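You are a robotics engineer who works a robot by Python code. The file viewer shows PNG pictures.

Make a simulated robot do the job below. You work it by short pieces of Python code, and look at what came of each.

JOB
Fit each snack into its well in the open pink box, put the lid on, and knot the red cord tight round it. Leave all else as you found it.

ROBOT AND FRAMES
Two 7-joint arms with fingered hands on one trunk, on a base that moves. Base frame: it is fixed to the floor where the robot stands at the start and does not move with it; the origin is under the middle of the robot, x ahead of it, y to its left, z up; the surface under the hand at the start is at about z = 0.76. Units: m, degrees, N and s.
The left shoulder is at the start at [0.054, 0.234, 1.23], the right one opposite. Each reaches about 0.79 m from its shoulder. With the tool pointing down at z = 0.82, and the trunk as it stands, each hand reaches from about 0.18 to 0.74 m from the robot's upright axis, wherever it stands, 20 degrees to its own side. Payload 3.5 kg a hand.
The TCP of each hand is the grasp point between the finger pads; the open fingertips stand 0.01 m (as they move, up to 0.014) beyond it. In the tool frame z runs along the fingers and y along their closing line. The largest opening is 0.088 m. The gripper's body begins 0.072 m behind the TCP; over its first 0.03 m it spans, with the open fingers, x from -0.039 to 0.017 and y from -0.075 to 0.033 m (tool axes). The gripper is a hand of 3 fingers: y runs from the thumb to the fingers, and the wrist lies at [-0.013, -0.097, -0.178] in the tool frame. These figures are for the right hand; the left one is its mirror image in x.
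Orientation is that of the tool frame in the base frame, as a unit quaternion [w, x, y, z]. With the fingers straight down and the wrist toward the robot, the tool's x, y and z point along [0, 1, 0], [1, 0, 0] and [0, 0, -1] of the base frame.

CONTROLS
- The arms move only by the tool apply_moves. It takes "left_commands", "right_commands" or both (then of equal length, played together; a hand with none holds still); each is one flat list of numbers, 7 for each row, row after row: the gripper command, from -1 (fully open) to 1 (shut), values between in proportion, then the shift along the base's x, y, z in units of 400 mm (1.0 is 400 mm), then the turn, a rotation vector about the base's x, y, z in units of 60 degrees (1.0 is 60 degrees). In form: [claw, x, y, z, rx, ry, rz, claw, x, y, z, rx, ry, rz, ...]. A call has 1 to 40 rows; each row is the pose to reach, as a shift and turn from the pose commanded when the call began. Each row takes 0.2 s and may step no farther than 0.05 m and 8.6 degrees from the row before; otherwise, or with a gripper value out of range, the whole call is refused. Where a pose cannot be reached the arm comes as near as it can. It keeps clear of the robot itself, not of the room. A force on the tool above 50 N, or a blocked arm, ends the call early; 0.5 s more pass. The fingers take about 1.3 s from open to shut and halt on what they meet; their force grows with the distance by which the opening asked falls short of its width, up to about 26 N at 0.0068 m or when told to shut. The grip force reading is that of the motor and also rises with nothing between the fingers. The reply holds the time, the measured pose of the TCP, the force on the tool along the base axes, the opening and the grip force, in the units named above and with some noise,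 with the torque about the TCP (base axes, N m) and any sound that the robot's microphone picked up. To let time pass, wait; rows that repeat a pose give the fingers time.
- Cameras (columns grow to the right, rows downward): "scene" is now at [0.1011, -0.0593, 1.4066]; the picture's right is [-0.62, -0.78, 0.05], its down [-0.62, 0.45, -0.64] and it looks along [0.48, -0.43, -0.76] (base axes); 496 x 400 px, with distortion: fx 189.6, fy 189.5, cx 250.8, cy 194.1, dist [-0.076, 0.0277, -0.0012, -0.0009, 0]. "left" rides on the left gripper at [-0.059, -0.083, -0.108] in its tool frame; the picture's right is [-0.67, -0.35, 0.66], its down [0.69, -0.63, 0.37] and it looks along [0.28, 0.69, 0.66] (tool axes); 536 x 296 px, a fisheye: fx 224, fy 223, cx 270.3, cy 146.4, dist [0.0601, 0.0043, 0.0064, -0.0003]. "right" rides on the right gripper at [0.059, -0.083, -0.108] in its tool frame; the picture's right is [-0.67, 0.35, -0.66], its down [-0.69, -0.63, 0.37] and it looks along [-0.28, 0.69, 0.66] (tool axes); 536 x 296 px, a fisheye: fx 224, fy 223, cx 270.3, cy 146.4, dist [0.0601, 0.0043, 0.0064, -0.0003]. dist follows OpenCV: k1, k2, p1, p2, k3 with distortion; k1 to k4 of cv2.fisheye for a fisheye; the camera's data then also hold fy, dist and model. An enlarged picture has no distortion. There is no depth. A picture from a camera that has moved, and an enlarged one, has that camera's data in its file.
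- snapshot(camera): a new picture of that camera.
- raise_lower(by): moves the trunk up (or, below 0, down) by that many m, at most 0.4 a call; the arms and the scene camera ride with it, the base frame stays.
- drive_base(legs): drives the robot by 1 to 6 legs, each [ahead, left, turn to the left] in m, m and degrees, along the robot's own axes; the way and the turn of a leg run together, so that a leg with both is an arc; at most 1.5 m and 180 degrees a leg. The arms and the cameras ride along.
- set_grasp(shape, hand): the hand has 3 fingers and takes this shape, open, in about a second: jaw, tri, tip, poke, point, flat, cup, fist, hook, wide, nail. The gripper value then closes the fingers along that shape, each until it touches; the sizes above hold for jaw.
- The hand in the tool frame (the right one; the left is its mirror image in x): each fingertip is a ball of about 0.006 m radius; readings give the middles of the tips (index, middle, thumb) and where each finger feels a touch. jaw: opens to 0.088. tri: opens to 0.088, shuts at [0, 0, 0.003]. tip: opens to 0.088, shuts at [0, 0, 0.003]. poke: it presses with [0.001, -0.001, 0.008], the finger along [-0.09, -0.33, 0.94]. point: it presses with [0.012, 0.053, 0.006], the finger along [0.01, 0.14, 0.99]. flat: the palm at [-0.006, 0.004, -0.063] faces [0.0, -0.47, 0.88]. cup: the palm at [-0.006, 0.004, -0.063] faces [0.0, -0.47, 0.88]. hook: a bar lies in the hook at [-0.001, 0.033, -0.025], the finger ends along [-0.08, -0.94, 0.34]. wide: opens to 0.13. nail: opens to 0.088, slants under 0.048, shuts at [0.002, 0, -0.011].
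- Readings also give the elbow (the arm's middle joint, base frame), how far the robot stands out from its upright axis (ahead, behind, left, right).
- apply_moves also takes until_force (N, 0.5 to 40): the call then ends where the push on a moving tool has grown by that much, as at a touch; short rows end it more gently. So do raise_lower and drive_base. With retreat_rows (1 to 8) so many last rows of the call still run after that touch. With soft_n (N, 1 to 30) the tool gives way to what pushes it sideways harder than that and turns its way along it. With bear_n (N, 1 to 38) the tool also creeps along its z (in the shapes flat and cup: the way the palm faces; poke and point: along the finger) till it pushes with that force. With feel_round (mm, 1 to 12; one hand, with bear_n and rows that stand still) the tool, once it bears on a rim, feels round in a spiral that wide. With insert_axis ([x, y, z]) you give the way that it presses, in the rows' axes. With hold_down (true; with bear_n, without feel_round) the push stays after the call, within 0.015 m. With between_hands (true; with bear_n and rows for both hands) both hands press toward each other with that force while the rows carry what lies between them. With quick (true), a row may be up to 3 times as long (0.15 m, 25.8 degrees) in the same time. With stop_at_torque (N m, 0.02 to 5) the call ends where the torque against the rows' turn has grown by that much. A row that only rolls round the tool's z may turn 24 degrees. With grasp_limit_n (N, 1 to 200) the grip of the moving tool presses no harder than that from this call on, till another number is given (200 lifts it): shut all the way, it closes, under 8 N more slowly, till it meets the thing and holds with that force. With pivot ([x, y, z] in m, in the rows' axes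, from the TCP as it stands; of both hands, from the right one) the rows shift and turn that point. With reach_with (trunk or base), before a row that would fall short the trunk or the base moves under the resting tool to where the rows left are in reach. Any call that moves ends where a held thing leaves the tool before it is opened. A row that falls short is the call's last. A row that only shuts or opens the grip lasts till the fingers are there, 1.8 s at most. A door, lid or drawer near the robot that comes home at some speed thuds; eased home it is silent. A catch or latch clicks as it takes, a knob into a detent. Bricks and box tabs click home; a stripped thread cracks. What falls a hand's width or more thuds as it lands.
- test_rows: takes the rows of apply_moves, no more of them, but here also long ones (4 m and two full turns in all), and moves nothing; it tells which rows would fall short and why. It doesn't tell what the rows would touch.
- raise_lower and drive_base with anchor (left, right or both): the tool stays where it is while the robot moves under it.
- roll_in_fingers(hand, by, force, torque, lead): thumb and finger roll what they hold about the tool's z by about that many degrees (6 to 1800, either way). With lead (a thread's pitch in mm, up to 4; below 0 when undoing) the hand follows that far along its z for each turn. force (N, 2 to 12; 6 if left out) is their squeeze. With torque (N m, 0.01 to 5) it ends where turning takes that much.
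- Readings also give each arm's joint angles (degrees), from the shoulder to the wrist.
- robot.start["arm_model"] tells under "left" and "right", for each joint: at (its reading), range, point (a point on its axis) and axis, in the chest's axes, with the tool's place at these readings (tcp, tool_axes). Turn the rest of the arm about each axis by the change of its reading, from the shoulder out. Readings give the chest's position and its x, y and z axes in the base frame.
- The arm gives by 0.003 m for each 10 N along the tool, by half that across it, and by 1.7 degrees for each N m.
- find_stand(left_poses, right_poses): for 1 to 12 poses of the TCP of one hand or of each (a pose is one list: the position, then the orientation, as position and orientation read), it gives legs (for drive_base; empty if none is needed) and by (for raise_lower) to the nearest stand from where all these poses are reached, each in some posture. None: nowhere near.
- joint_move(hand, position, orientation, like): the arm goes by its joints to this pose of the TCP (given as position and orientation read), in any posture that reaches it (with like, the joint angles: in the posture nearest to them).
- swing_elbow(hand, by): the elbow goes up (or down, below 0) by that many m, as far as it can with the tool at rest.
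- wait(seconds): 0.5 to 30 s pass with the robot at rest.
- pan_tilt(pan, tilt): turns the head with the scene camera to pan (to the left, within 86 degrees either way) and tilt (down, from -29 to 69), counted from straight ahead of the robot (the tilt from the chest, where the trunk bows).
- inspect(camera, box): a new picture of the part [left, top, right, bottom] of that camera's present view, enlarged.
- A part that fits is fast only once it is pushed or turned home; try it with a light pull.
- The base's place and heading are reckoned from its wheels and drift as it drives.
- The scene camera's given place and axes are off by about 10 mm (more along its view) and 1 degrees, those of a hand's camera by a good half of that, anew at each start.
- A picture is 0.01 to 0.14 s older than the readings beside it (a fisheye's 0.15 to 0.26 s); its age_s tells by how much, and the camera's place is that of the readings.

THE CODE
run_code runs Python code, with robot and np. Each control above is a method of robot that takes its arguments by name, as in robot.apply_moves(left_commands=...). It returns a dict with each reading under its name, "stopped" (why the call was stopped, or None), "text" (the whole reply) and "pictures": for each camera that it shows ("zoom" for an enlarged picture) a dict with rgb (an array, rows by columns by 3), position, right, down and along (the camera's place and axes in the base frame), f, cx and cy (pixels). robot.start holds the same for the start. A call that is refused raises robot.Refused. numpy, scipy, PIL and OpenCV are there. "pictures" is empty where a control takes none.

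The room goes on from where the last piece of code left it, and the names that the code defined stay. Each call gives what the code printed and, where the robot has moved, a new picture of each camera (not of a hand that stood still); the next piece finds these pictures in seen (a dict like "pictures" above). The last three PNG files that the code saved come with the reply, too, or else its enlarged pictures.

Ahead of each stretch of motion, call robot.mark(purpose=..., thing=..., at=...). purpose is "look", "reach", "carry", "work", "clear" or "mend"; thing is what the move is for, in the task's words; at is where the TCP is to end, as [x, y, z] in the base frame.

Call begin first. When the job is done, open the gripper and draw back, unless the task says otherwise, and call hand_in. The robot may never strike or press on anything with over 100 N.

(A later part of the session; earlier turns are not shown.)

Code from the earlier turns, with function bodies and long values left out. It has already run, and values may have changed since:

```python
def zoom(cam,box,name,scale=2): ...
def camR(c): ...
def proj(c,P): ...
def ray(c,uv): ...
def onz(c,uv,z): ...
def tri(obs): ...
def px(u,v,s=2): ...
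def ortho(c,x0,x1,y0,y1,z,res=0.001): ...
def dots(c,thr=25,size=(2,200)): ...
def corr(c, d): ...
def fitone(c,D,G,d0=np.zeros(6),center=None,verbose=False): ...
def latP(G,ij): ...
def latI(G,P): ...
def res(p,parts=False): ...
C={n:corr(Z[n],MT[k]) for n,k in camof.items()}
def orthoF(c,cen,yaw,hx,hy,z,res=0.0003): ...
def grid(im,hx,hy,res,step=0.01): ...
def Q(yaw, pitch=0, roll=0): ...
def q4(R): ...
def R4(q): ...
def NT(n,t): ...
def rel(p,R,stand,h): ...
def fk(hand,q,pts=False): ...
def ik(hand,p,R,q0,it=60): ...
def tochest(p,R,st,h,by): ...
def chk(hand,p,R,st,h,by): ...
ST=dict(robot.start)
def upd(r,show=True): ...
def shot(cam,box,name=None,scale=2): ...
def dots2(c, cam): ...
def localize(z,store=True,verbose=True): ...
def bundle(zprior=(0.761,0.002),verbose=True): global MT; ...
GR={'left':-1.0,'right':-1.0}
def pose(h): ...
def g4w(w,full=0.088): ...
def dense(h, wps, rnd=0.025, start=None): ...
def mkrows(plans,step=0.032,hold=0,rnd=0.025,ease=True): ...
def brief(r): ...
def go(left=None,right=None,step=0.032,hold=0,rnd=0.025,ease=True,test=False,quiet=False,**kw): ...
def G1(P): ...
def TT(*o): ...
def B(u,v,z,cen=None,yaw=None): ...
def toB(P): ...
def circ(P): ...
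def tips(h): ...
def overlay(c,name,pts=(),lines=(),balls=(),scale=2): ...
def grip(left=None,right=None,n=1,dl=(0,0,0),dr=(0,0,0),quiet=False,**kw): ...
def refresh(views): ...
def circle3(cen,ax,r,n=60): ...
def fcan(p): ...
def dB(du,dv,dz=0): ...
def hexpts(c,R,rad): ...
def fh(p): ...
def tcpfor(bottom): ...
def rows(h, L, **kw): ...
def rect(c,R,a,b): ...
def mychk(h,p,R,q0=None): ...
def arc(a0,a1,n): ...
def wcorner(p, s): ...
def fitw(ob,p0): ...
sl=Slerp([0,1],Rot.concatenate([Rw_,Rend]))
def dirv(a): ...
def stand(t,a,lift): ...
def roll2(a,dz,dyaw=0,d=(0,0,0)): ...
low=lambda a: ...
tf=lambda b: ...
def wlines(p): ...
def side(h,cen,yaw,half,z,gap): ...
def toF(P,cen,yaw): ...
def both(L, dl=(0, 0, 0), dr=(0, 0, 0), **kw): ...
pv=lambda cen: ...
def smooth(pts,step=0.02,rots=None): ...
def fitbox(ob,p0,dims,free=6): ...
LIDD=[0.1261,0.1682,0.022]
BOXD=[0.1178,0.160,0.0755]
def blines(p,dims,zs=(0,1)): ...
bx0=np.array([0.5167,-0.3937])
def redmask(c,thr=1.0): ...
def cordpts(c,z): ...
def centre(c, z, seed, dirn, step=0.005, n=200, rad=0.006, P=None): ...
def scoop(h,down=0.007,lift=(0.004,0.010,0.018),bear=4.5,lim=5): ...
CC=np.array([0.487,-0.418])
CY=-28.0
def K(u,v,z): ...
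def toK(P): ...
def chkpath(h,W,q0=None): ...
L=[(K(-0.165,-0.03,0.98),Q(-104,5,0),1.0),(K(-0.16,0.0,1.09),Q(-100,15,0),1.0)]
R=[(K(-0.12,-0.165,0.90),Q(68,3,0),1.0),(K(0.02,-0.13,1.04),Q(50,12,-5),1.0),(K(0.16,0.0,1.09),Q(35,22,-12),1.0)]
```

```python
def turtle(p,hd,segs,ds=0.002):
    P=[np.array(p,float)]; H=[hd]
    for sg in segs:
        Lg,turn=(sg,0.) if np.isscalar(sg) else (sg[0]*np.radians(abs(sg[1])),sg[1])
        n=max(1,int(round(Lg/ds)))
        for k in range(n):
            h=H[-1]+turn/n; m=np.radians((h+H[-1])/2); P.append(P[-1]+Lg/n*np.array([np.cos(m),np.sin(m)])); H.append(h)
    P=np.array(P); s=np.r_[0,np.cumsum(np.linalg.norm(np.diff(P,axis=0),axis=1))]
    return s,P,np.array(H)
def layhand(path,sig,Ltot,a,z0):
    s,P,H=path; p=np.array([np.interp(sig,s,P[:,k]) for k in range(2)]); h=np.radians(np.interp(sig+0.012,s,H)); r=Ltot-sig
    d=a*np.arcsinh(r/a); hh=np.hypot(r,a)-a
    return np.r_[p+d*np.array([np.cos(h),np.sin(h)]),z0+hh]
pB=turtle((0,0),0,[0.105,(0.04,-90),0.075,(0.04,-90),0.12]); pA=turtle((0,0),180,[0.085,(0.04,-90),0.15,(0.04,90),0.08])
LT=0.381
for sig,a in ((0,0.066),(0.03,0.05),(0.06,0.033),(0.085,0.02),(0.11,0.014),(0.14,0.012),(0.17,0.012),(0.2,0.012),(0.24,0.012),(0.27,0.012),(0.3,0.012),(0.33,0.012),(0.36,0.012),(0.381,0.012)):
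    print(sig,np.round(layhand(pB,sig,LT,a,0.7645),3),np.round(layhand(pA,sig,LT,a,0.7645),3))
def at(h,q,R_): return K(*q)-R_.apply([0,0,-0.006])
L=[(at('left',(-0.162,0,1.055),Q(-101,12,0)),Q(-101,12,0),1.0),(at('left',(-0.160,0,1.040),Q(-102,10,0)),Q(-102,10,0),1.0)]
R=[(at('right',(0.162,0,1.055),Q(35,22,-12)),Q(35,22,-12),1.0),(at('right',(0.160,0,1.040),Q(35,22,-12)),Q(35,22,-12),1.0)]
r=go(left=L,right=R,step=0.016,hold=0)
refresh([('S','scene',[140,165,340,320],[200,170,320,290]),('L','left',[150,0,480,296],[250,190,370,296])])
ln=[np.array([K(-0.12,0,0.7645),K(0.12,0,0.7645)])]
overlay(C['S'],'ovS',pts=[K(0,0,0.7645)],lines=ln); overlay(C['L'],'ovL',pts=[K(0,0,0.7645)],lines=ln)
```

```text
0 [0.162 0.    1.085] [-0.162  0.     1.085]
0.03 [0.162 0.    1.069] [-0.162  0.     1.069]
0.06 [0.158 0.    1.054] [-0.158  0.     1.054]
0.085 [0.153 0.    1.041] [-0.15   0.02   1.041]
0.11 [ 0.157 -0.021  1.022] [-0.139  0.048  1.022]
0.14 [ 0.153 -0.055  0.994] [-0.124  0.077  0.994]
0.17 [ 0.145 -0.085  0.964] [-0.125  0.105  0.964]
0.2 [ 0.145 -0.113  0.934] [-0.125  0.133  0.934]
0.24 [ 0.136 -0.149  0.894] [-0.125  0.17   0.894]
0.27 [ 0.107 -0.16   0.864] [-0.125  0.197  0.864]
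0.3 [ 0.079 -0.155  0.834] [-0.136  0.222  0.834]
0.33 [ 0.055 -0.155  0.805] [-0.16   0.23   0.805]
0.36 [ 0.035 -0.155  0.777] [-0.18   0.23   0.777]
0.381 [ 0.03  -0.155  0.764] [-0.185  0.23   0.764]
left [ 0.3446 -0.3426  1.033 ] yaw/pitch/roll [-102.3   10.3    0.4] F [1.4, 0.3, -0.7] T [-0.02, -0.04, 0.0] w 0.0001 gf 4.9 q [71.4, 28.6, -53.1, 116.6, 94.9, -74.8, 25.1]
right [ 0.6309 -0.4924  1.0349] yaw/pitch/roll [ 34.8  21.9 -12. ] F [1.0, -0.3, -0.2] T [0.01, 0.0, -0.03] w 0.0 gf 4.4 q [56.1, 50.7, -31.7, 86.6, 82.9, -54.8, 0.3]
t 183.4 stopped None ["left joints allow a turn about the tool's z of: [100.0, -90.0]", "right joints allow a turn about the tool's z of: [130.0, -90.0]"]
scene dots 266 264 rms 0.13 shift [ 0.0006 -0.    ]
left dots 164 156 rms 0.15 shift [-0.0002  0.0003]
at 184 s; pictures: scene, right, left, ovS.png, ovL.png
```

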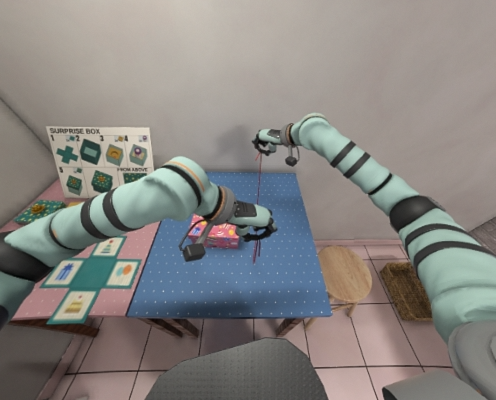

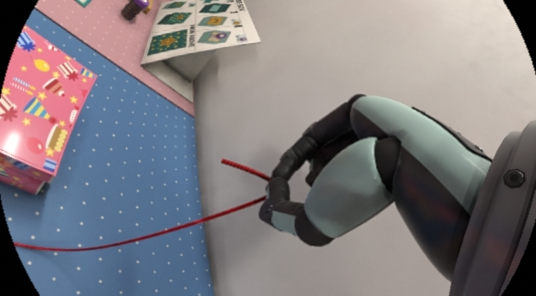

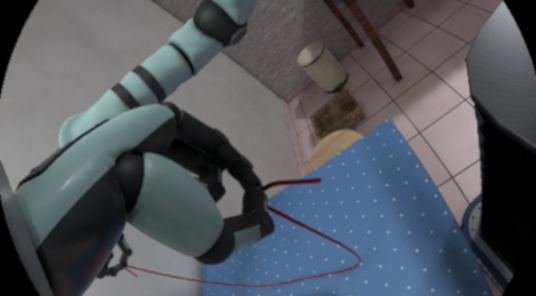

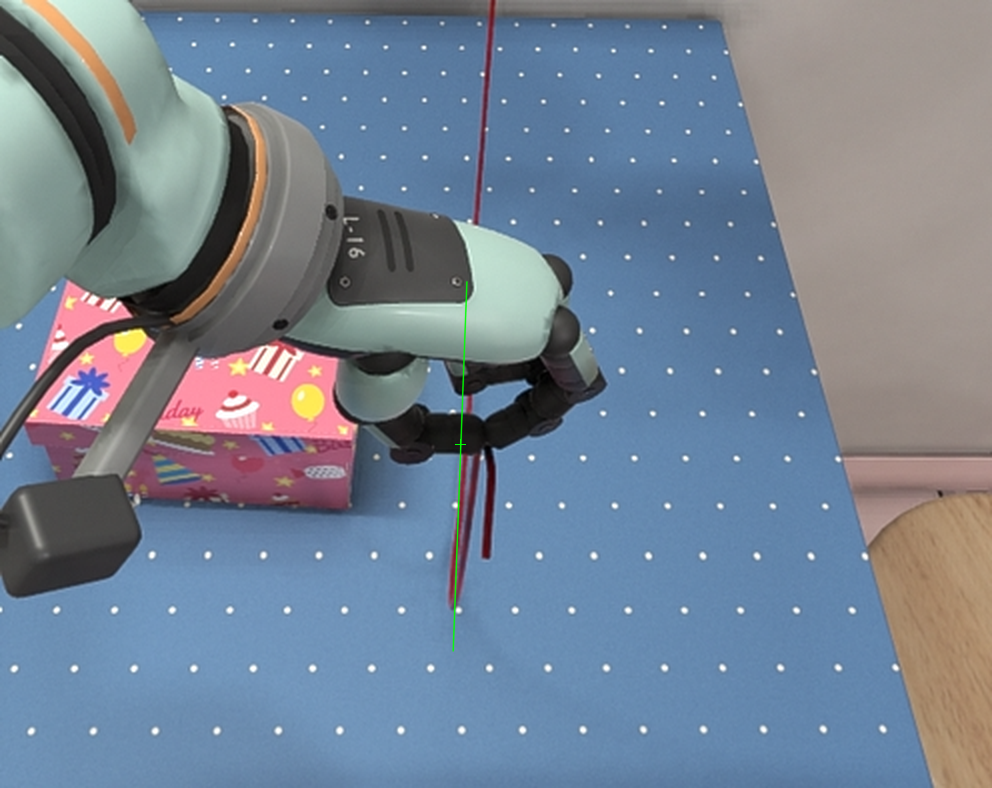

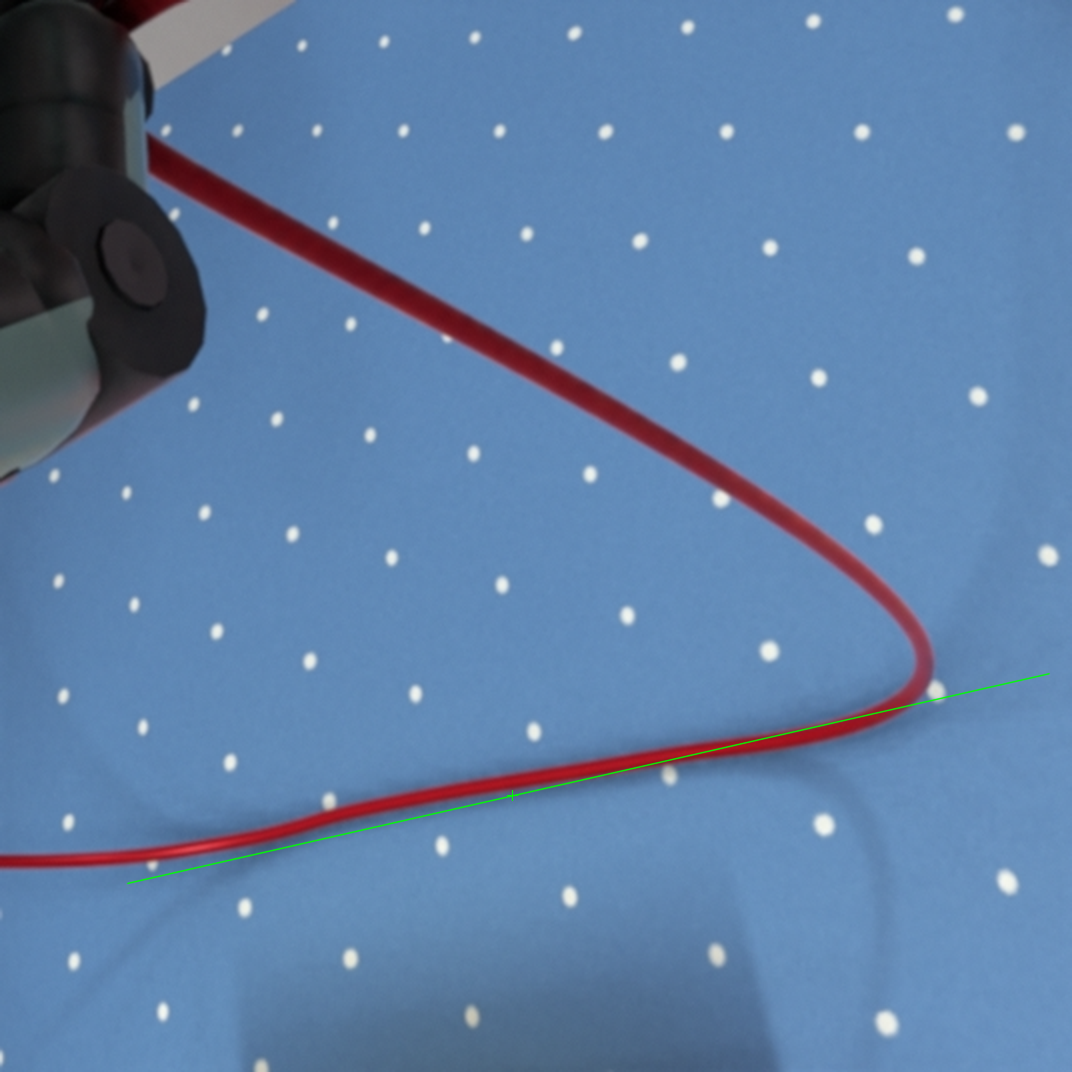

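```python
sigs=[0.105,0.13,0.16,0.19,0.22,0.25,0.28,0.31,0.335,0.355,0.372]
L=[];R=[]
for k,sg in enumerate(sigs):
    f=(k+1)/len(sigs); a=0.012+0.004*max(0,1-k/3)
    qB=layhand(pB,sg,LT,a,0.7645); qA=layhand(pA,sg,LT,a,0.7645)
    qB[2]=max(qB[2],0.769); qA[2]=max(qA[2],0.769)
    fr=np.clip((k-3)/(len(sigs)-4),0,1)
    RB=Q(35+27*fr,22*(1-fr),-12*(1-fr)); RA=Q(-102-14*f,10*max(0,1-1.5*f),0)
    R.append((at('right',qB,RB),RB,1.0)); L.append((at('left',qA,RA),RA,1.0))
print(toK(R[-1][0]),toK(L[-1][0]))
t_=go(left=L,right=R,step=0.024,test=True)
chkpath('left',L[::3]+L[-1:]); chkpath('right',R[::3]+R[-1:])
```

```text
[[ 0.0303 -0.155   0.763 ]] [[-0.1847  0.23    0.763 ]]
21 rows: every row is in reach
left fingertips at the last pose, as now bent (base frame): [[0.427, -0.131, 0.774], [0.439, -0.131, 0.812], [0.433, -0.122, 0.775]]
right fingertips at the last pose, as now bent (base frame): [[0.439, -0.565, 0.773], [0.446, -0.574, 0.811], [0.435, -0.574, 0.774]]
left [-0.143  0.045  1.019] err 0.0 q [ 68.  34. -51. 113. 102. -75.  14.] elb [0.426 0.079 1.094]
left [-0.125  0.123  0.938] err 0.0 q [ 58.  39. -51. 106. 108. -77.  -8.] elb [0.403 0.125 1.06 ]
left [-0.125  0.206  0.848] err 0.0 q [ 49.  42. -51.  95. 110. -79. -30.] elb [0.375 0.158 1.032]
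left [-0.178  0.23   0.775] err 0.0 q [ 38.  44. -51.  96. 106. -75. -42.] elb [0.334 0.187 1.001]
left [-0.185  0.23   0.763] err 0.0 q [ 37.  44. -51.  95. 106. -75. -44.] elb [0.329 0.187 0.996]
right [ 0.161 -0.015  1.02 ] err 0.0001 q [ 53.  52. -31.  86.  85. -53.  -4.] elb [ 0.209 -0.647  1.084]
right [ 0.147 -0.102  0.938] err 0.0 q [ 37.  57. -26.  87.  95. -44. -25.] elb [ 0.141 -0.67   1.054]
right [ 0.098 -0.157  0.848] err 0.0 q [ 31.  57. -26.  78. 116. -58. -49.] elb [ 0.118 -0.67   1.039]
right [ 0.038 -0.155  0.775] err 0.0 q [ 30.  54. -33.  76. 116. -67. -52.] elb [ 0.12  -0.659  1.023]
right [ 0.03  -0.155  0.763] err 0.0 q [ 32.  53. -36.  73. 116. -71. -52.] elb [ 0.131 -0.655  1.022]
at 184 s; pictures: scene
```

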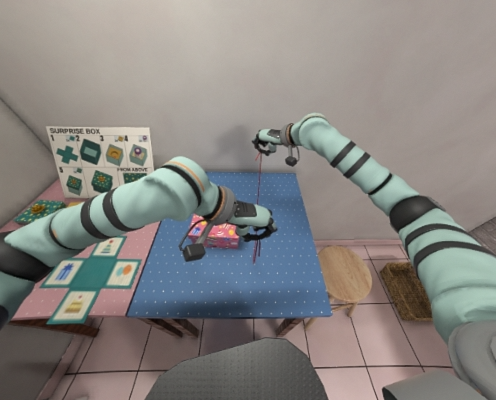

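```python
robot.mark(purpose='carry',thing='red cord',at=[float(x) for x in R[-1][0]])
r=go(left=L,right=R,step=0.022,rnd=0.03)
refresh([('S','scene',[140,165,340,320],[170,165,330,325])])
plan=[np.array([K(u,v,0.7645) for u,v in p[1][p[0]<0.42]]) for p in (pA,pB)]
overlay(C['S'],'ovS',lines=plan)
```

```text
left [ 0.4313 -0.1297  0.7637] yaw/pitch/roll [-115.8    0.2   -0.2] F [0.0, 0.0, 0.1] T [0.02, 0.01, 0.01] w 0.0001 gf 5.2 q [35.6, 43.6, -49.5, 96.2, 105.4, -76.4, -43.3]
right [ 0.4401 -0.5682  0.7635] yaw/pitch/roll [62.1  0.1  0.2] F [0.4, 0.1, -0.2] T [-0.01, -0.03, -0.02] w 0.0 gf 5.4 q [31.3, 51.9, -33.1, 74.4, 114.7, -72.9, -50.9]
t 188.7 stopped None ["left joints allow a turn about the tool's z of: [200.0, -140.0]", "right joints allow a turn about the tool's z of: [220.0, -190.0]"]
scene dots 357 347 rms 0.14 shift [ 0.0006 -0.    ]
at 189 s; pictures: scene, right, left, ovS.png
```

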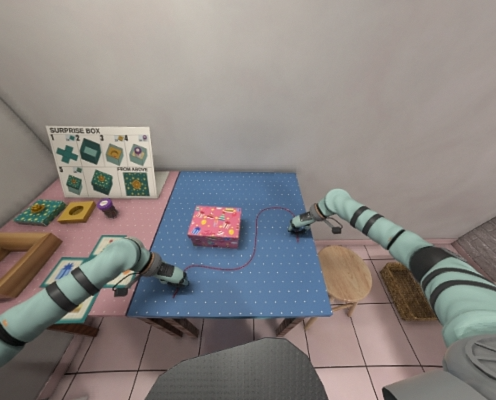

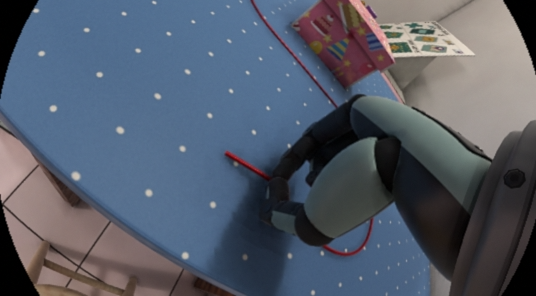

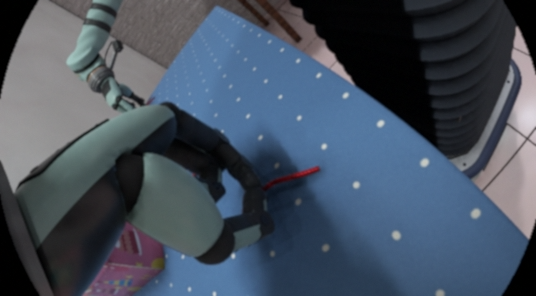

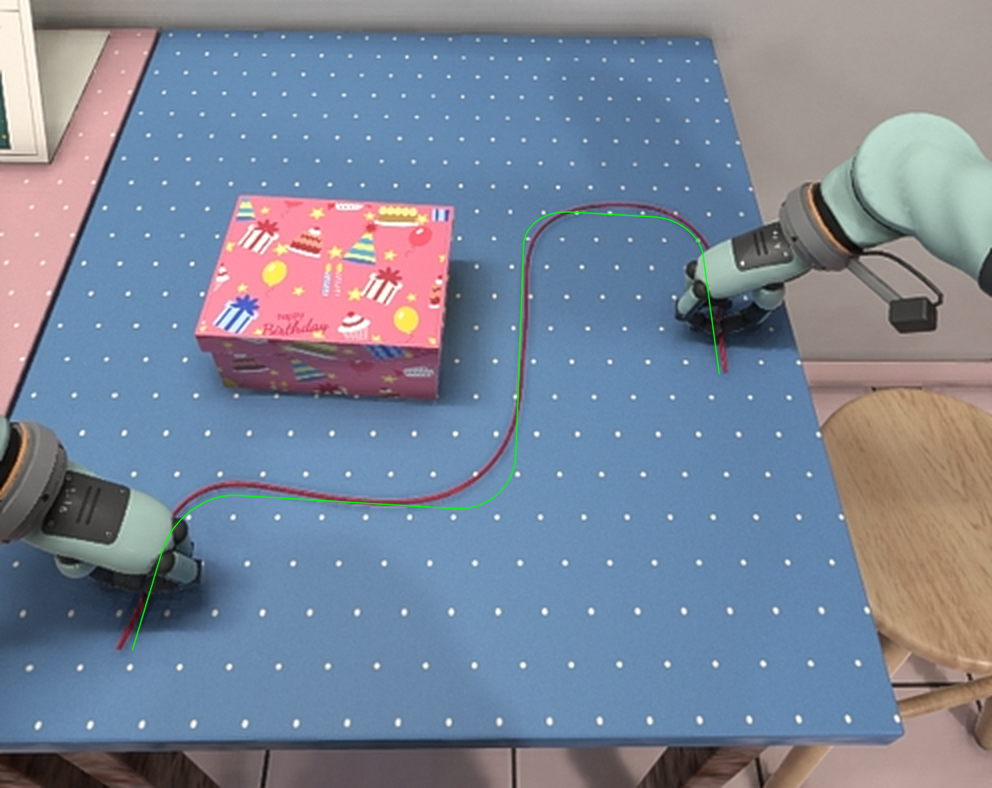

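```python
refresh([('S','scene',[140,165,340,320],[195,195,255,255]),('R','right',[30,0,330,296],[280,0,400,120])])
def boxl(cen,yaw,dims,z0):
    a,b,h=dims; c=[B(su*a/2,sv*b/2,z0,cen,yaw) for su,sv in ((-1,-1),(-1,1),(1,1),(1,-1),(-1,-1))]; c=np.array(c); t=c+[0,0,h]
    return [c,t]+[np.array([c[i],t[i]]) for i in range(4)]
bn=np.array([0.566,-0.300]); byn=-27.7
ln=boxl(bn,byn,BOXD,0.763)+boxl(bn,byn,LIDD,0.8193)
overlay(C['S'],'ovS',lines=ln); overlay(C['R'],'ovR',lines=ln)
```

```text
scene dots 357 346 rms 0.13 shift [ 0.0006 -0.    ]
right dots 96 93 rms 0.18 shift [-0.0025 -0.0024]
at 189 s; pictures: ovS.png, ovR.png
```

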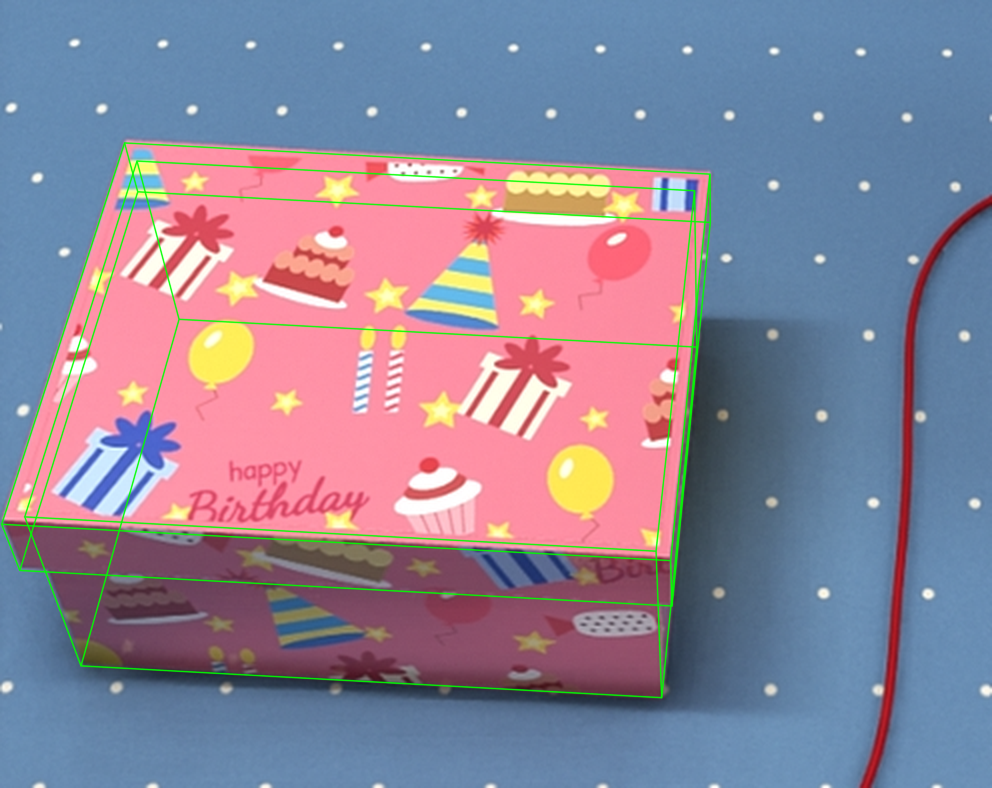

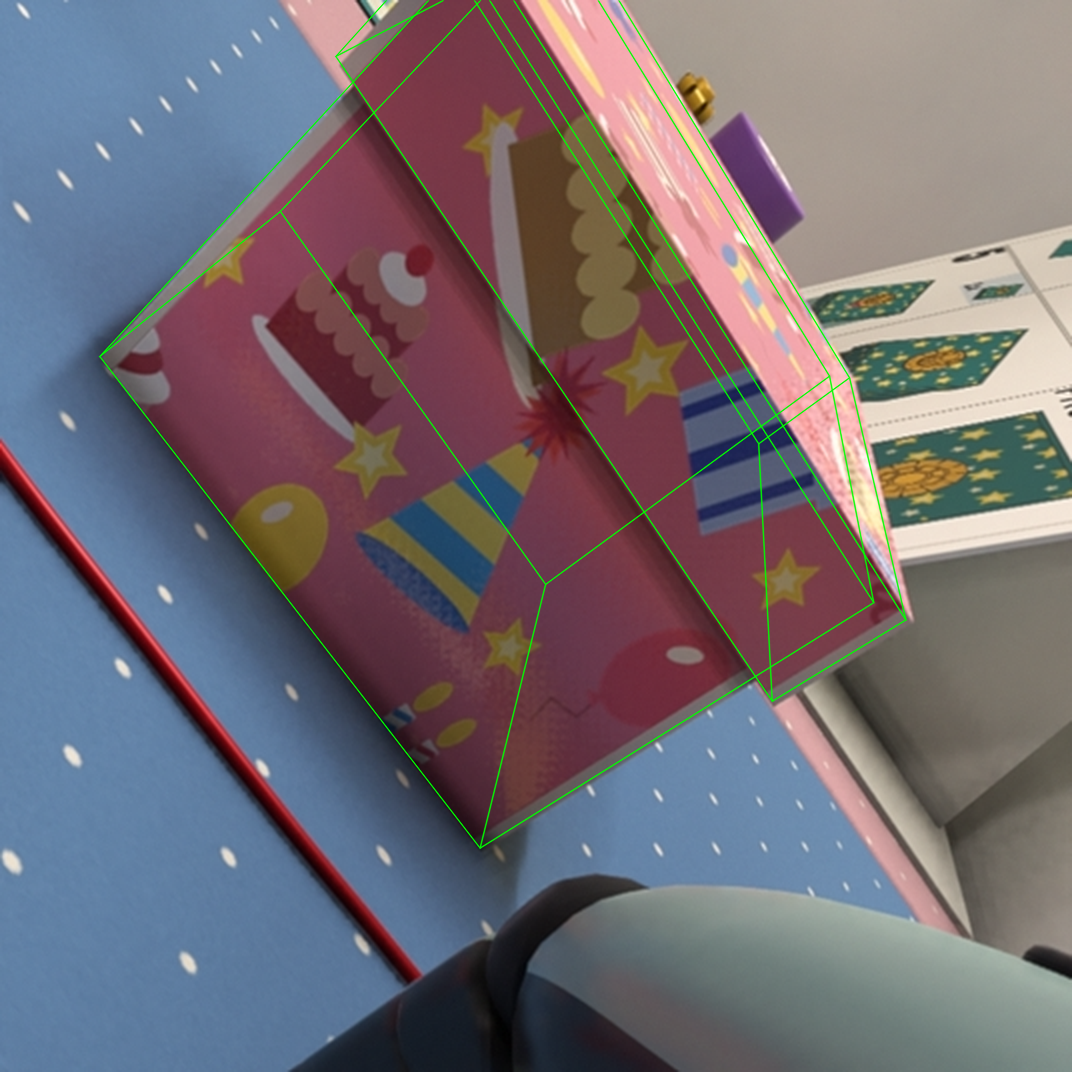

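```python
def side2(h,cen,yaw,z,gap,roll=30):
    sg=1 if h=='left' else -1
    return np.r_[cen[:2],z]+dirv(yaw+90)*sg*(0.08+0.007+gap),Q(yaw,0,-sg*roll)
g6=g4w(0.06); g2=g4w(0.018)
pl,Rl=side2('left',bn,byn,0.791,0.006); pr,Rr=side2('right',bn,byn,0.791,0.006)
L=[(K(-0.18,0.235,0.795),Q(-112),g2),(K(-0.10,0.272,0.815),Q(-72,0,-10),g4w(0.04)),(K(0.008,0.262,0.797),Q(-32,0,-28),g6),(pl,Rl,g6)]
R=[(K(0.03,-0.15,0.795),Q(58),g2),(K(0.02,-0.07,0.815),Q(20,0,10),g4w(0.04)),(K(0.015,0.02,0.797),Q(-24,0,28),g6),(pr,Rr,g6)]
t_=go(left=L,right=R,step=0.030,test=True)
bt=K(0.003,0.006,0)[:2]; byt=-29.5
L2=L+[side2('left',bn,byn,0.815,0),side2('left',bt,byt,0.815,0),side2('left',bt,byt,0.794,0)]
R2=R+[side2('right',bn,byn,0.815,0),side2('right',bt,byt,0.815,0),side2('right',bt,byt,0.794,0)]
chkpath('left',L2); chkpath('right',R2)
print(robot.start['arm_model']['left']['range'],robot.start['arm_model']['right']['range'])
```

```text
20 rows: every row is in reach
left fingertips at the last pose, as now bent (base frame): [[0.613, -0.217, 0.801], [0.622, -0.19, 0.829], [0.605, -0.211, 0.802]]
right fingertips at the last pose, as now bent (base frame): [[0.525, -0.386, 0.801], [0.507, -0.408, 0.829], [0.515, -0.383, 0.801]]
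left [-0.18   0.235  0.795] err 0.0 q [ 37.  46. -48. 100. 106. -76. -37.] elb [0.331 0.199 1.006]
left [-0.1    0.272  0.815] err 0.0 q [ 42.  46. -45.  91.  98. -65.  -5.] elb [0.349 0.189 1.019]
left [0.008 0.262 0.797] err 0.0 q [ 47.  33. -43.  68.  85. -49.  23.] elb [0.366 0.12  1.001]
left [0.014 0.234 0.791] err 0.0 q [ 46.  30. -45.  69.  77. -45.  33.] elb [0.363 0.108 0.992]
left [0.014 0.228 0.815] err 0.0 q [ 47.  32. -45.  74.  75. -48.  39.] elb [0.367 0.114 0.999]
left [0.005 0.093 0.815] err 0.0001 q [ 49.  19. -50.  77.  56. -52.  60.] elb [0.36  0.046 0.98 ]
left [0.005 0.093 0.794] err 0.0001 q [ 48.  17. -51.  73.  55. -48.  57.] elb [0.355 0.042 0.975]
right [ 0.03  -0.15   0.795] err 0.0 q [ 31.  55. -33.  81. 113. -71. -43.] elb [ 0.121 -0.663  1.031]
right [ 0.02  -0.07   0.815] err 0.0 q [ 33.  55. -40.  96.  81. -54.  20.] elb [ 0.129 -0.661  1.031]
right [0.015 0.02  0.797] err 0.0 q [ 24.  31. -31. 100.  37. -64.  82.] elb [ 0.12  -0.57   0.937]
right [0.015 0.048 0.791] err 0.0 q [ 24.  25. -31.  97.  30. -64.  87.] elb [ 0.128 -0.543  0.924]
right [0.015 0.054 0.815] err 0.0 q [ 25.  25. -30. 100.  32. -70.  89.] elb [ 0.135 -0.542  0.927]
right [ 0.001 -0.081  0.815] err 0.0001 q [ 11.  43. -22. 112.  42. -61.  83.] elb [ 0.043 -0.618  0.957]
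right [ 0.001 -0.081  0.794] err 0.0 q [ 10.  42. -23. 108.  39. -57.  81.] elb [ 0.041 -0.612  0.951]
[[-66.0, 170.0], [-23.0, 147.0], [-147.0, 147.0], [2.0, 144.0], [-164.0, 164.0], [-164.0, 164.0], [-172.0, 172.0]] [[-66.0, 170.0], [-23.0, 147.0], [-147.0, 147.0], [2.0, 144.0], [-164.0, 164.0], [-164.0, 164.0], [-172.0, 172.0]]
at 189 s; pictures: scene
```

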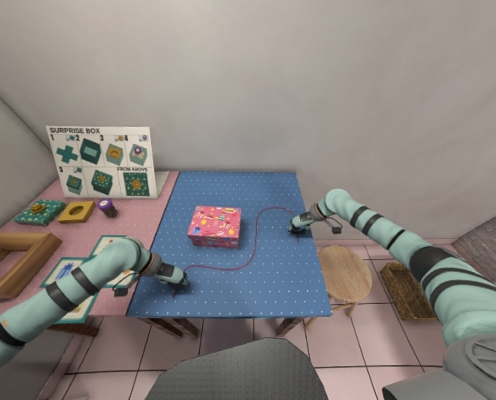

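```python
robot.mark(purpose='clear',thing='red cord',at=[float(x) for x in R[0][0]])
g2=g4w(0.022)
r=grip(left=g2,right=g2,n=1,quiet=True,grasp_limit_n=8)
L[0]=(L[0][0],L[0][1],g2); R[0]=(R[0][0],R[0][1],g2)
r=go(left=L[:1],right=R[:1],step=0.02)
refresh([('S','scene',[140,165,340,320],[160,165,320,325])])
overlay(C['S'],'ovS',lines=plan)
```

```text
left [ 0.4377 -0.124   0.7942] yaw/pitch/roll [-112.3   -0.1   -0.2] F [-0.3, -0.2, -0.2] T [0.0, -0.04, 0.0] w 0.0216 gf 0.1 q [37.1, 47.1, -48.3, 100.9, 106.3, -76.2, -36.9]
right [ 0.4443 -0.5641  0.7941] yaw/pitch/roll [58.2 -0.1 -0.1] F [0.1, 0.7, -0.8] T [0.01, 0.0, -0.01] w 0.0215 gf 0.1 q [31.2, 55.7, -32.8, 81.7, 112.7, -70.6, -42.0]
t 190.8 stopped None ["left joints allow a turn about the tool's z of: [210.0, -150.0]", "right joints allow a turn about the tool's z of: [220.0, -200.0]"]
scene dots 358 344 rms 0.12 shift [0.0007 0.    ]
at 191 s; pictures: scene, right, left, ovS.png
```

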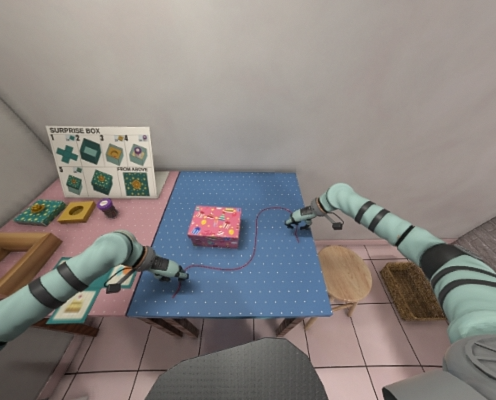

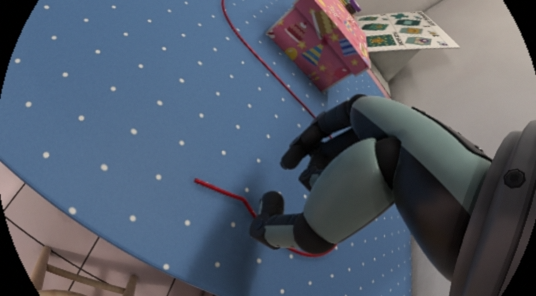

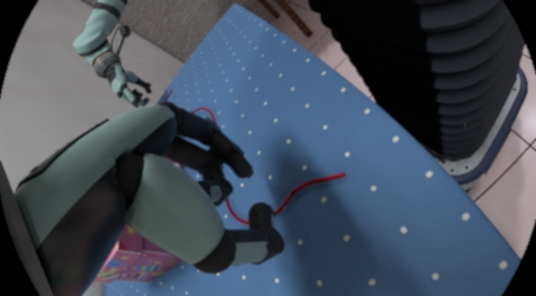

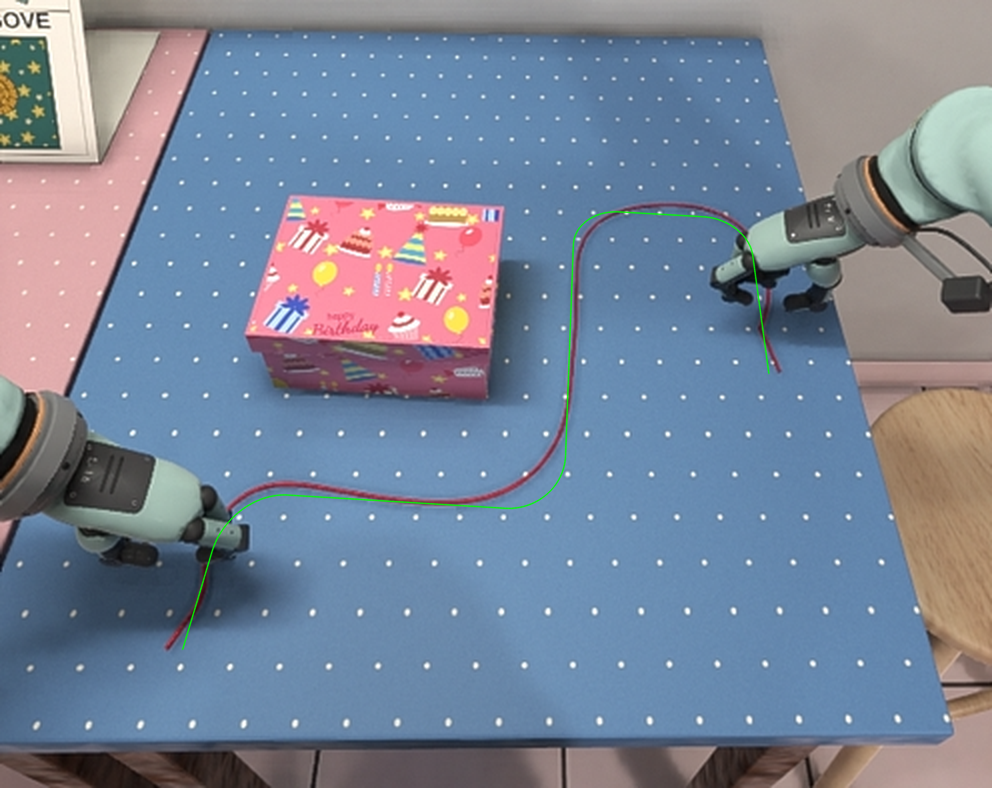

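```python
robot.mark(purpose='reach',thing='pink box',at=[float(x) for x in pr])
r=go(left=L[1:],right=R[1:],step=0.030,rnd=0.03,hold=1)
print(toF(tips('left'),bn,byn)); print(toF(tips('right'),bn,byn))
refresh([('S','scene',[140,165,340,320],[150,165,320,335])])
overlay(C['S'],'ovS')
P=cordpts(C['S'],0.7645); Pk=toK(P)[:,:2]
```

```text
left [ 0.6104 -0.2204  0.7919] yaw/pitch/roll [-27.8  -0.4 -29.7] F [-0.6, 0.0, 0.1] T [-0.02, 0.01, 0.01] w 0.0599 gf 0.1 q [46.1, 30.1, -44.5, 69.8, 76.5, -46.2, 34.1]
right [ 0.522  -0.384   0.7922] yaw/pitch/roll [-28.1   0.1  30.1] F [0.8, 0.8, -0.8] T [-0.01, -0.01, -0.03] w 0.0594 gf 0.0 q [22.5, 23.3, -28.9, 98.3, 29.7, -66.3, 85.4]
t 195.0 stopped None ["left joints allow a turn about the tool's z of: [50.0, -100.0]", "right joints allow a turn about the tool's z of: [70.0, -330.0]"]
[[ 0.0378  0.0932  0.7946]
 [-0.0004  0.1174  0.8232]
 [-0.0333  0.0929  0.7956]]
[[ 0.0364 -0.0965  0.7956]
 [-0.0024 -0.1211  0.8234]
 [-0.0367 -0.0971  0.7966]]
scene dots 316 304 rms 0.13 shift [ 0.0005 -0.    ]
at 195 s; pictures: scene, right, left, ovS.png
```

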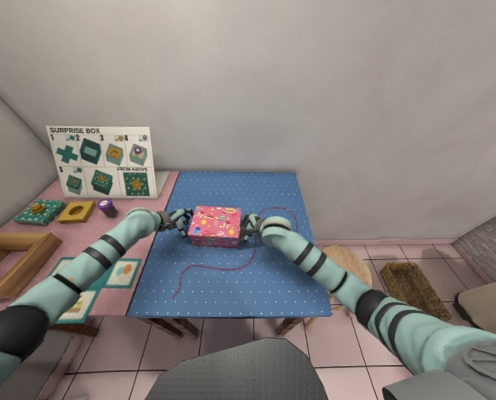

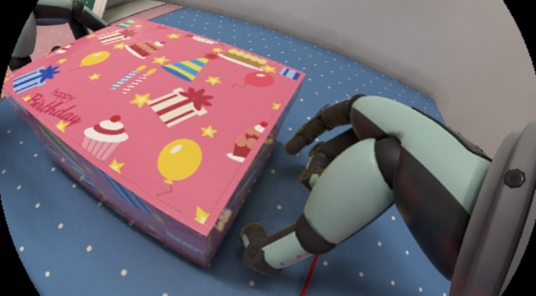

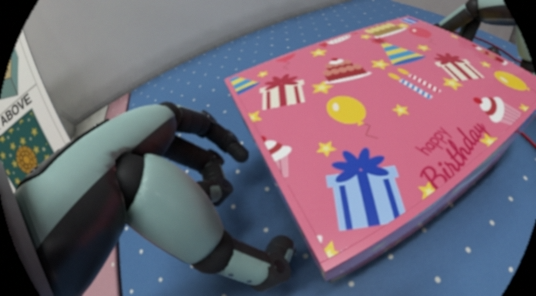

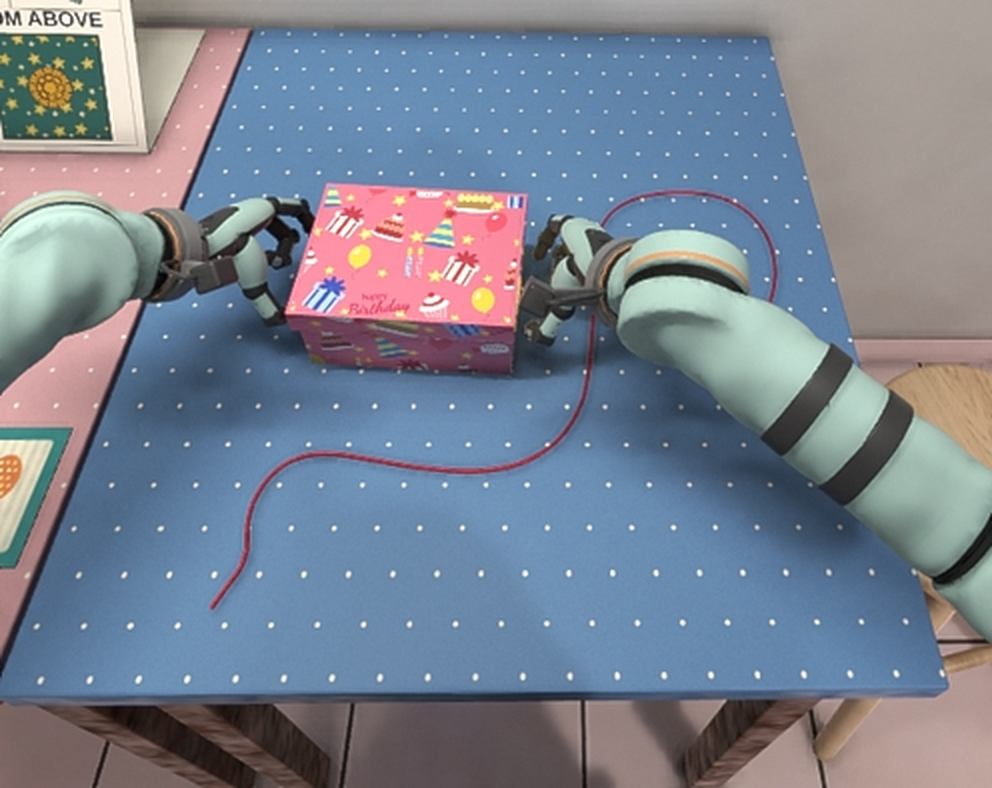

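```python
s0=Pk[np.argmin(Pk[:,0])]
cl=centre(C['S'],0,s0+[0.002,0],(1,-0.4),step=0.005,n=100,rad=0.007,P=Pk)
sl=np.r_[0,np.cumsum(np.linalg.norm(np.diff(cl,axis=0),axis=1))]+0.002
for i in list(range(0,14,2))+list(range(60,len(cl),3)): print(round(sl[i],3),np.round(cl[i],4),end=' | ')
print()
g7=g4w(0.074); GR['left']=GR['right']=g7
dv=dirv(byn+90)
a={'left':[], 'right':[]}
for f in (0.5,1.0):
    a['left']+=[g7,*(-dv*0.003*f/0.4),0,0,0]; a['right']+=[g7,*(dv*0.006*f/0.4),0,0,0]
r=upd(robot.apply_moves(left_commands=[float(x) for x in a['left']],right_commands=[float(x) for x in a['right']]),False); brief(r)
print(toF(tips('left'),bn,byn)); print(toF(tips('right'),bn,byn))
robot.mark(purpose='carry',thing='pink box',at=[float(x) for x in side2('right',bt,byt,0.794,0)[0]])
r=both([((0,0,0),(0,0,0))]*5,between_hands=True,bear_n=8,pivot=pv(np.r_[bn,0.792]))
print(toF(tips('left'),bn,byn)); print(toF(tips('right'),bn,byn))
```

```text
Traceback (most recent call last):
  File "code114", line 3, in <module>
    sl=np.r_[0,np.cumsum(np.linalg.norm(np.diff(cl,axis=0),axis=1))]+0.002
                         ~~~~~~~~~~~~~~^^^^^^^^^^^^^^^^^^^^^^^^^^^
numpy.exceptions.AxisError: axis 1 is out of bounds for array of dimension 1
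at 195 s; pictures: none, as the robot has not moved
```

```python
def redmask2(c):
    a=c['rgb'].astype(np.float32); R_,G_,B_=a[...,0],a[...,1],a[...,2]
    return (R_>1.35*G_+8)&(R_>0.95*B_)&(G_<95)
c=C['S']; yy,xx=np.nonzero(redmask2(c)); Pk=toK(onz(c,np.c_[xx,yy],0.7645))[:,:2]
s0=toK(onz(c,np.array([px(213,606)]),0.7645))[0,:2]; print(s0)
cl=centre(c,0,s0+[0.002,0],(1,-0.4),step=0.006,n=100,rad=0.007,P=Pk)
sl=np.r_[0,np.cumsum(np.linalg.norm(np.diff(cl,axis=0),axis=1))]+0.002
for i in list(range(0,12,1))+list(range(50,len(cl),2)): print(round(sl[i],3),np.round(cl[i],4),end=' | ')
```

```text
[-0.222   0.2391]
0.002 [-0.2201  0.2387] | 0.008 [-0.2146  0.2364] | 0.014 [-0.2091  0.234 ] | 0.02 [-0.2037  0.2313] | 0.026 [-0.1981  0.2291] | 0.032 [-0.192   0.2283] | 0.039 [-0.1856  0.2291] | 0.045 [-0.1796  0.2306] | 0.051 [-0.1737  0.2319] | 0.057 [-0.1679  0.2333] | 0.063 [-0.1618  0.2337] | 0.069 [-0.1557  0.2332] | 0.306 [-0.0997  0.0241] | 0.318 [-0.0905  0.0163] | 0.33 [-0.0803  0.0098] | 0.342 [-0.0692  0.005 ] | 0.354 [-0.0576  0.0018] | 0.366 [-0.0456  0.0001] | 0.378 [-0.0337 -0.0013] | 0.39 [-0.0216 -0.0016] | 0.402 [-0.0097 -0.0027] | 0.414 [ 0.0024 -0.0027] |
at 195 s; pictures: none, as the robot has not moved
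```

```python
bt=K(0.007,0.004,0)[:2]; byt=-30.0
g7=g4w(0.074); GR['left']=GR['right']=g7
dv=dirv(byn+90)
a={'left':[], 'right':[]}
for f in (0.5,1.0):
    a['left']+=[g7,*(-dv*0.003*f/0.4),0,0,0]; a['right']+=[g7,*(dv*0.006*f/0.4),0,0,0]
r=upd(robot.apply_moves(left_commands=[float(x) for x in a['left']],right_commands=[float(x) for x in a['right']]),False); brief(r)
print(toF(tips('left'),bn,byn)); print(toF(tips('right'),bn,byn))
robot.mark(purpose='carry',thing='pink box',at=[float(x) for x in side2('right',bt,byt,0.794,0)[0]])
r=both([((0,0,0),(0,0,0))]*5,between_hands=True,bear_n=8,pivot=pv(np.r_[bn,0.792]))
print(toF(tips('left'),bn,byn)); print(toF(tips('right'),bn,byn)); print(ST['left_fingertips'],ST['right_fingertips'])
```

```text
left [ 0.6089 -0.2232  0.7915] yaw/pitch/roll [-27.8  -0.3 -29.7] F [0.0, 0.6, 0.4] T [0.0, 0.02, 0.03] w 0.0748 gf 0.0 q [46.1, 29.9, -44.6, 70.2, 75.8, -46.3, 34.9]
right [ 0.5246 -0.378   0.7913] yaw/pitch/roll [-28.1   0.1  30.1] F [0.1, -0.5, 0.0] T [0.04, 0.01, -0.01] w 0.0731 gf 0.1 q [23.0, 22.4, -29.2, 97.4, 29.0, -66.2, 85.5]
t 196.7 stopped None ["left joints allow a turn about the tool's z of: [50.0, -100.0]", "right joints allow a turn about the tool's z of: [70.0, -330.0]"]
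[[ 0.0447  0.0866  0.7886]
 [-0.0005  0.1143  0.8228]
 [-0.0417  0.0868  0.7896]]
[[ 0.0426 -0.0876  0.789 ]
 [-0.0029 -0.1146  0.8225]
 [-0.0441 -0.0868  0.7886]]
left [ 0.6067 -0.2262  0.7923] yaw/pitch/roll [-27.8  -0.4 -29.5] F [3.0, 5.0, 0.9] T [0.02, -0.04, 0.02] w 0.0766 gf 3.3 q [46.2, 29.5, -44.8, 70.3, 74.7, -46.3, 36.0]
right [ 0.5269 -0.3743  0.792 ] yaw/pitch/roll [-28.2   0.1  29.8] F [-3.1, -6.8, 0.4] T [-0.05, -0.04, -0.02] w 0.0768 gf 6.6 q [23.5, 21.6, -29.3, 96.9, 28.5, -66.8, 85.8]
t 198.2 stopped None ['left_mean force: [1.48, 3.58, 0.48]', 'left_touch: [[-0.002, 0.0439, 0.0062], -, [-0.0024, -0.0465, 0.0057]]', 'right_mean force: [-2.46, -4.05, 0.61]', 'right_touch: [[0.0019, 0.0463, 0.0078], -, [0.002, -0.0472, 0.006]]', "left joints allow a turn about the tool's z of: [50.0, -100.0]", "right joints allow a turn about the tool's z of: [60.0, -330.0]"]
[[ 0.0456  0.0835  0.7884]
 [-0.001   0.1105  0.8236]
 [-0.0424  0.0842  0.7901]]
[[ 0.043  -0.0828  0.7881]
 [-0.0027 -0.1101  0.8234]
 [-0.0446 -0.0835  0.7892]]
[[0.0012, 0.0439, 0.0035], [0.0074, -0.003, -0.0402], [0.0011, -0.0441, 0.0022]] [[-0.0007, 0.0431, 0.0042], [-0.0071, -0.0023, -0.0402], [-0.0013, -0.0445, 0.0024]]
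at 198 s; pictures: scene, right, left
```

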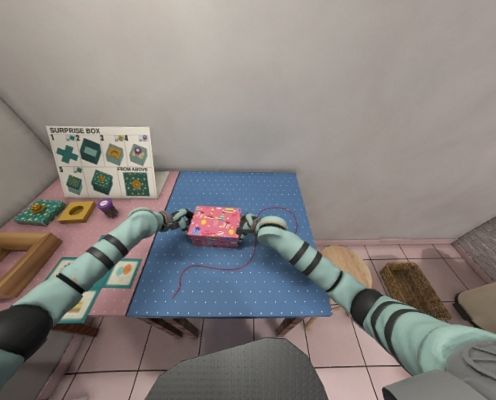

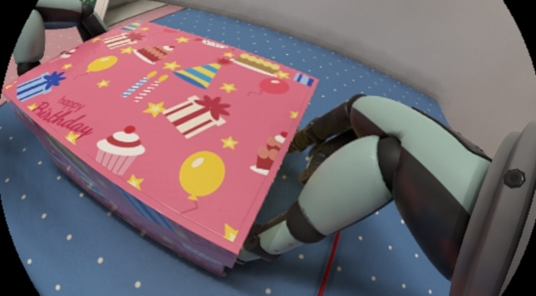

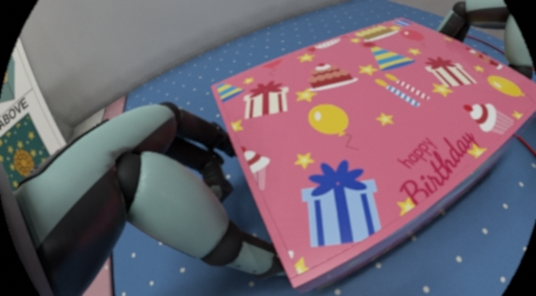

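```python
cenb=np.r_[bn,0.792]
r=both([((0,0,z),(0,0,0)) for z in (0.0,0.003,0.008,0.014,0.020,0.022)],between_hands=True,bear_n=9,pivot=pv(cenb))
print(toF(tips('left'),bn,byn)); print(toF(tips('right'),bn,byn))
refresh([('S','scene',[140,165,340,320],[180,190,260,260])])
ln=boxl(bn,byn,BOXD,0.763+0.021)+boxl(bn,byn,LIDD,0.8193+0.021)
overlay(C['S'],'ovS',lines=ln)
```

```text
left [ 0.6063 -0.2268  0.8135] yaw/pitch/roll [-27.6  -0.3 -29.3] F [4.0, 7.6, -1.7] T [0.0, -0.05, 0.16] w 0.0746 gf 5.7 q [47.0, 31.2, -44.5, 74.6, 73.7, -49.3, 41.1]
right [ 0.5275 -0.3729  0.8122] yaw/pitch/roll [-28.4  -0.   29.8] F [-4.6, -6.6, -1.3] T [0.0, 0.07, -0.05] w 0.074 gf 1.1 q [24.1, 21.4, -28.0, 100.2, 30.7, -72.0, 87.0]
t 200.1 stopped None ['left_touch: [[-0.0002, 0.0428, 0.0068], -, [0.0001, -0.0414, 0.0049]]', 'right_touch: [[-0.0002, 0.0411, 0.0078], -, [0.0006, -0.0395, 0.0053]]', "left joints allow a turn about the tool's z of: [60.0, -110.0]", "right joints allow a turn about the tool's z of: [60.0, -50.0]"]
[[ 0.0431  0.0844  0.8085]
 [-0.0011  0.1103  0.8462]
 [-0.0393  0.086   0.8083]]
[[ 0.038  -0.0836  0.807 ]
 [-0.0026 -0.1116  0.8496]
 [-0.0367 -0.0842  0.8077]]
scene dots 309 300 rms 0.12 shift [ 0.0006 -0.0001]
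at 200 s; pictures: scene, right, left, ovS.png
```

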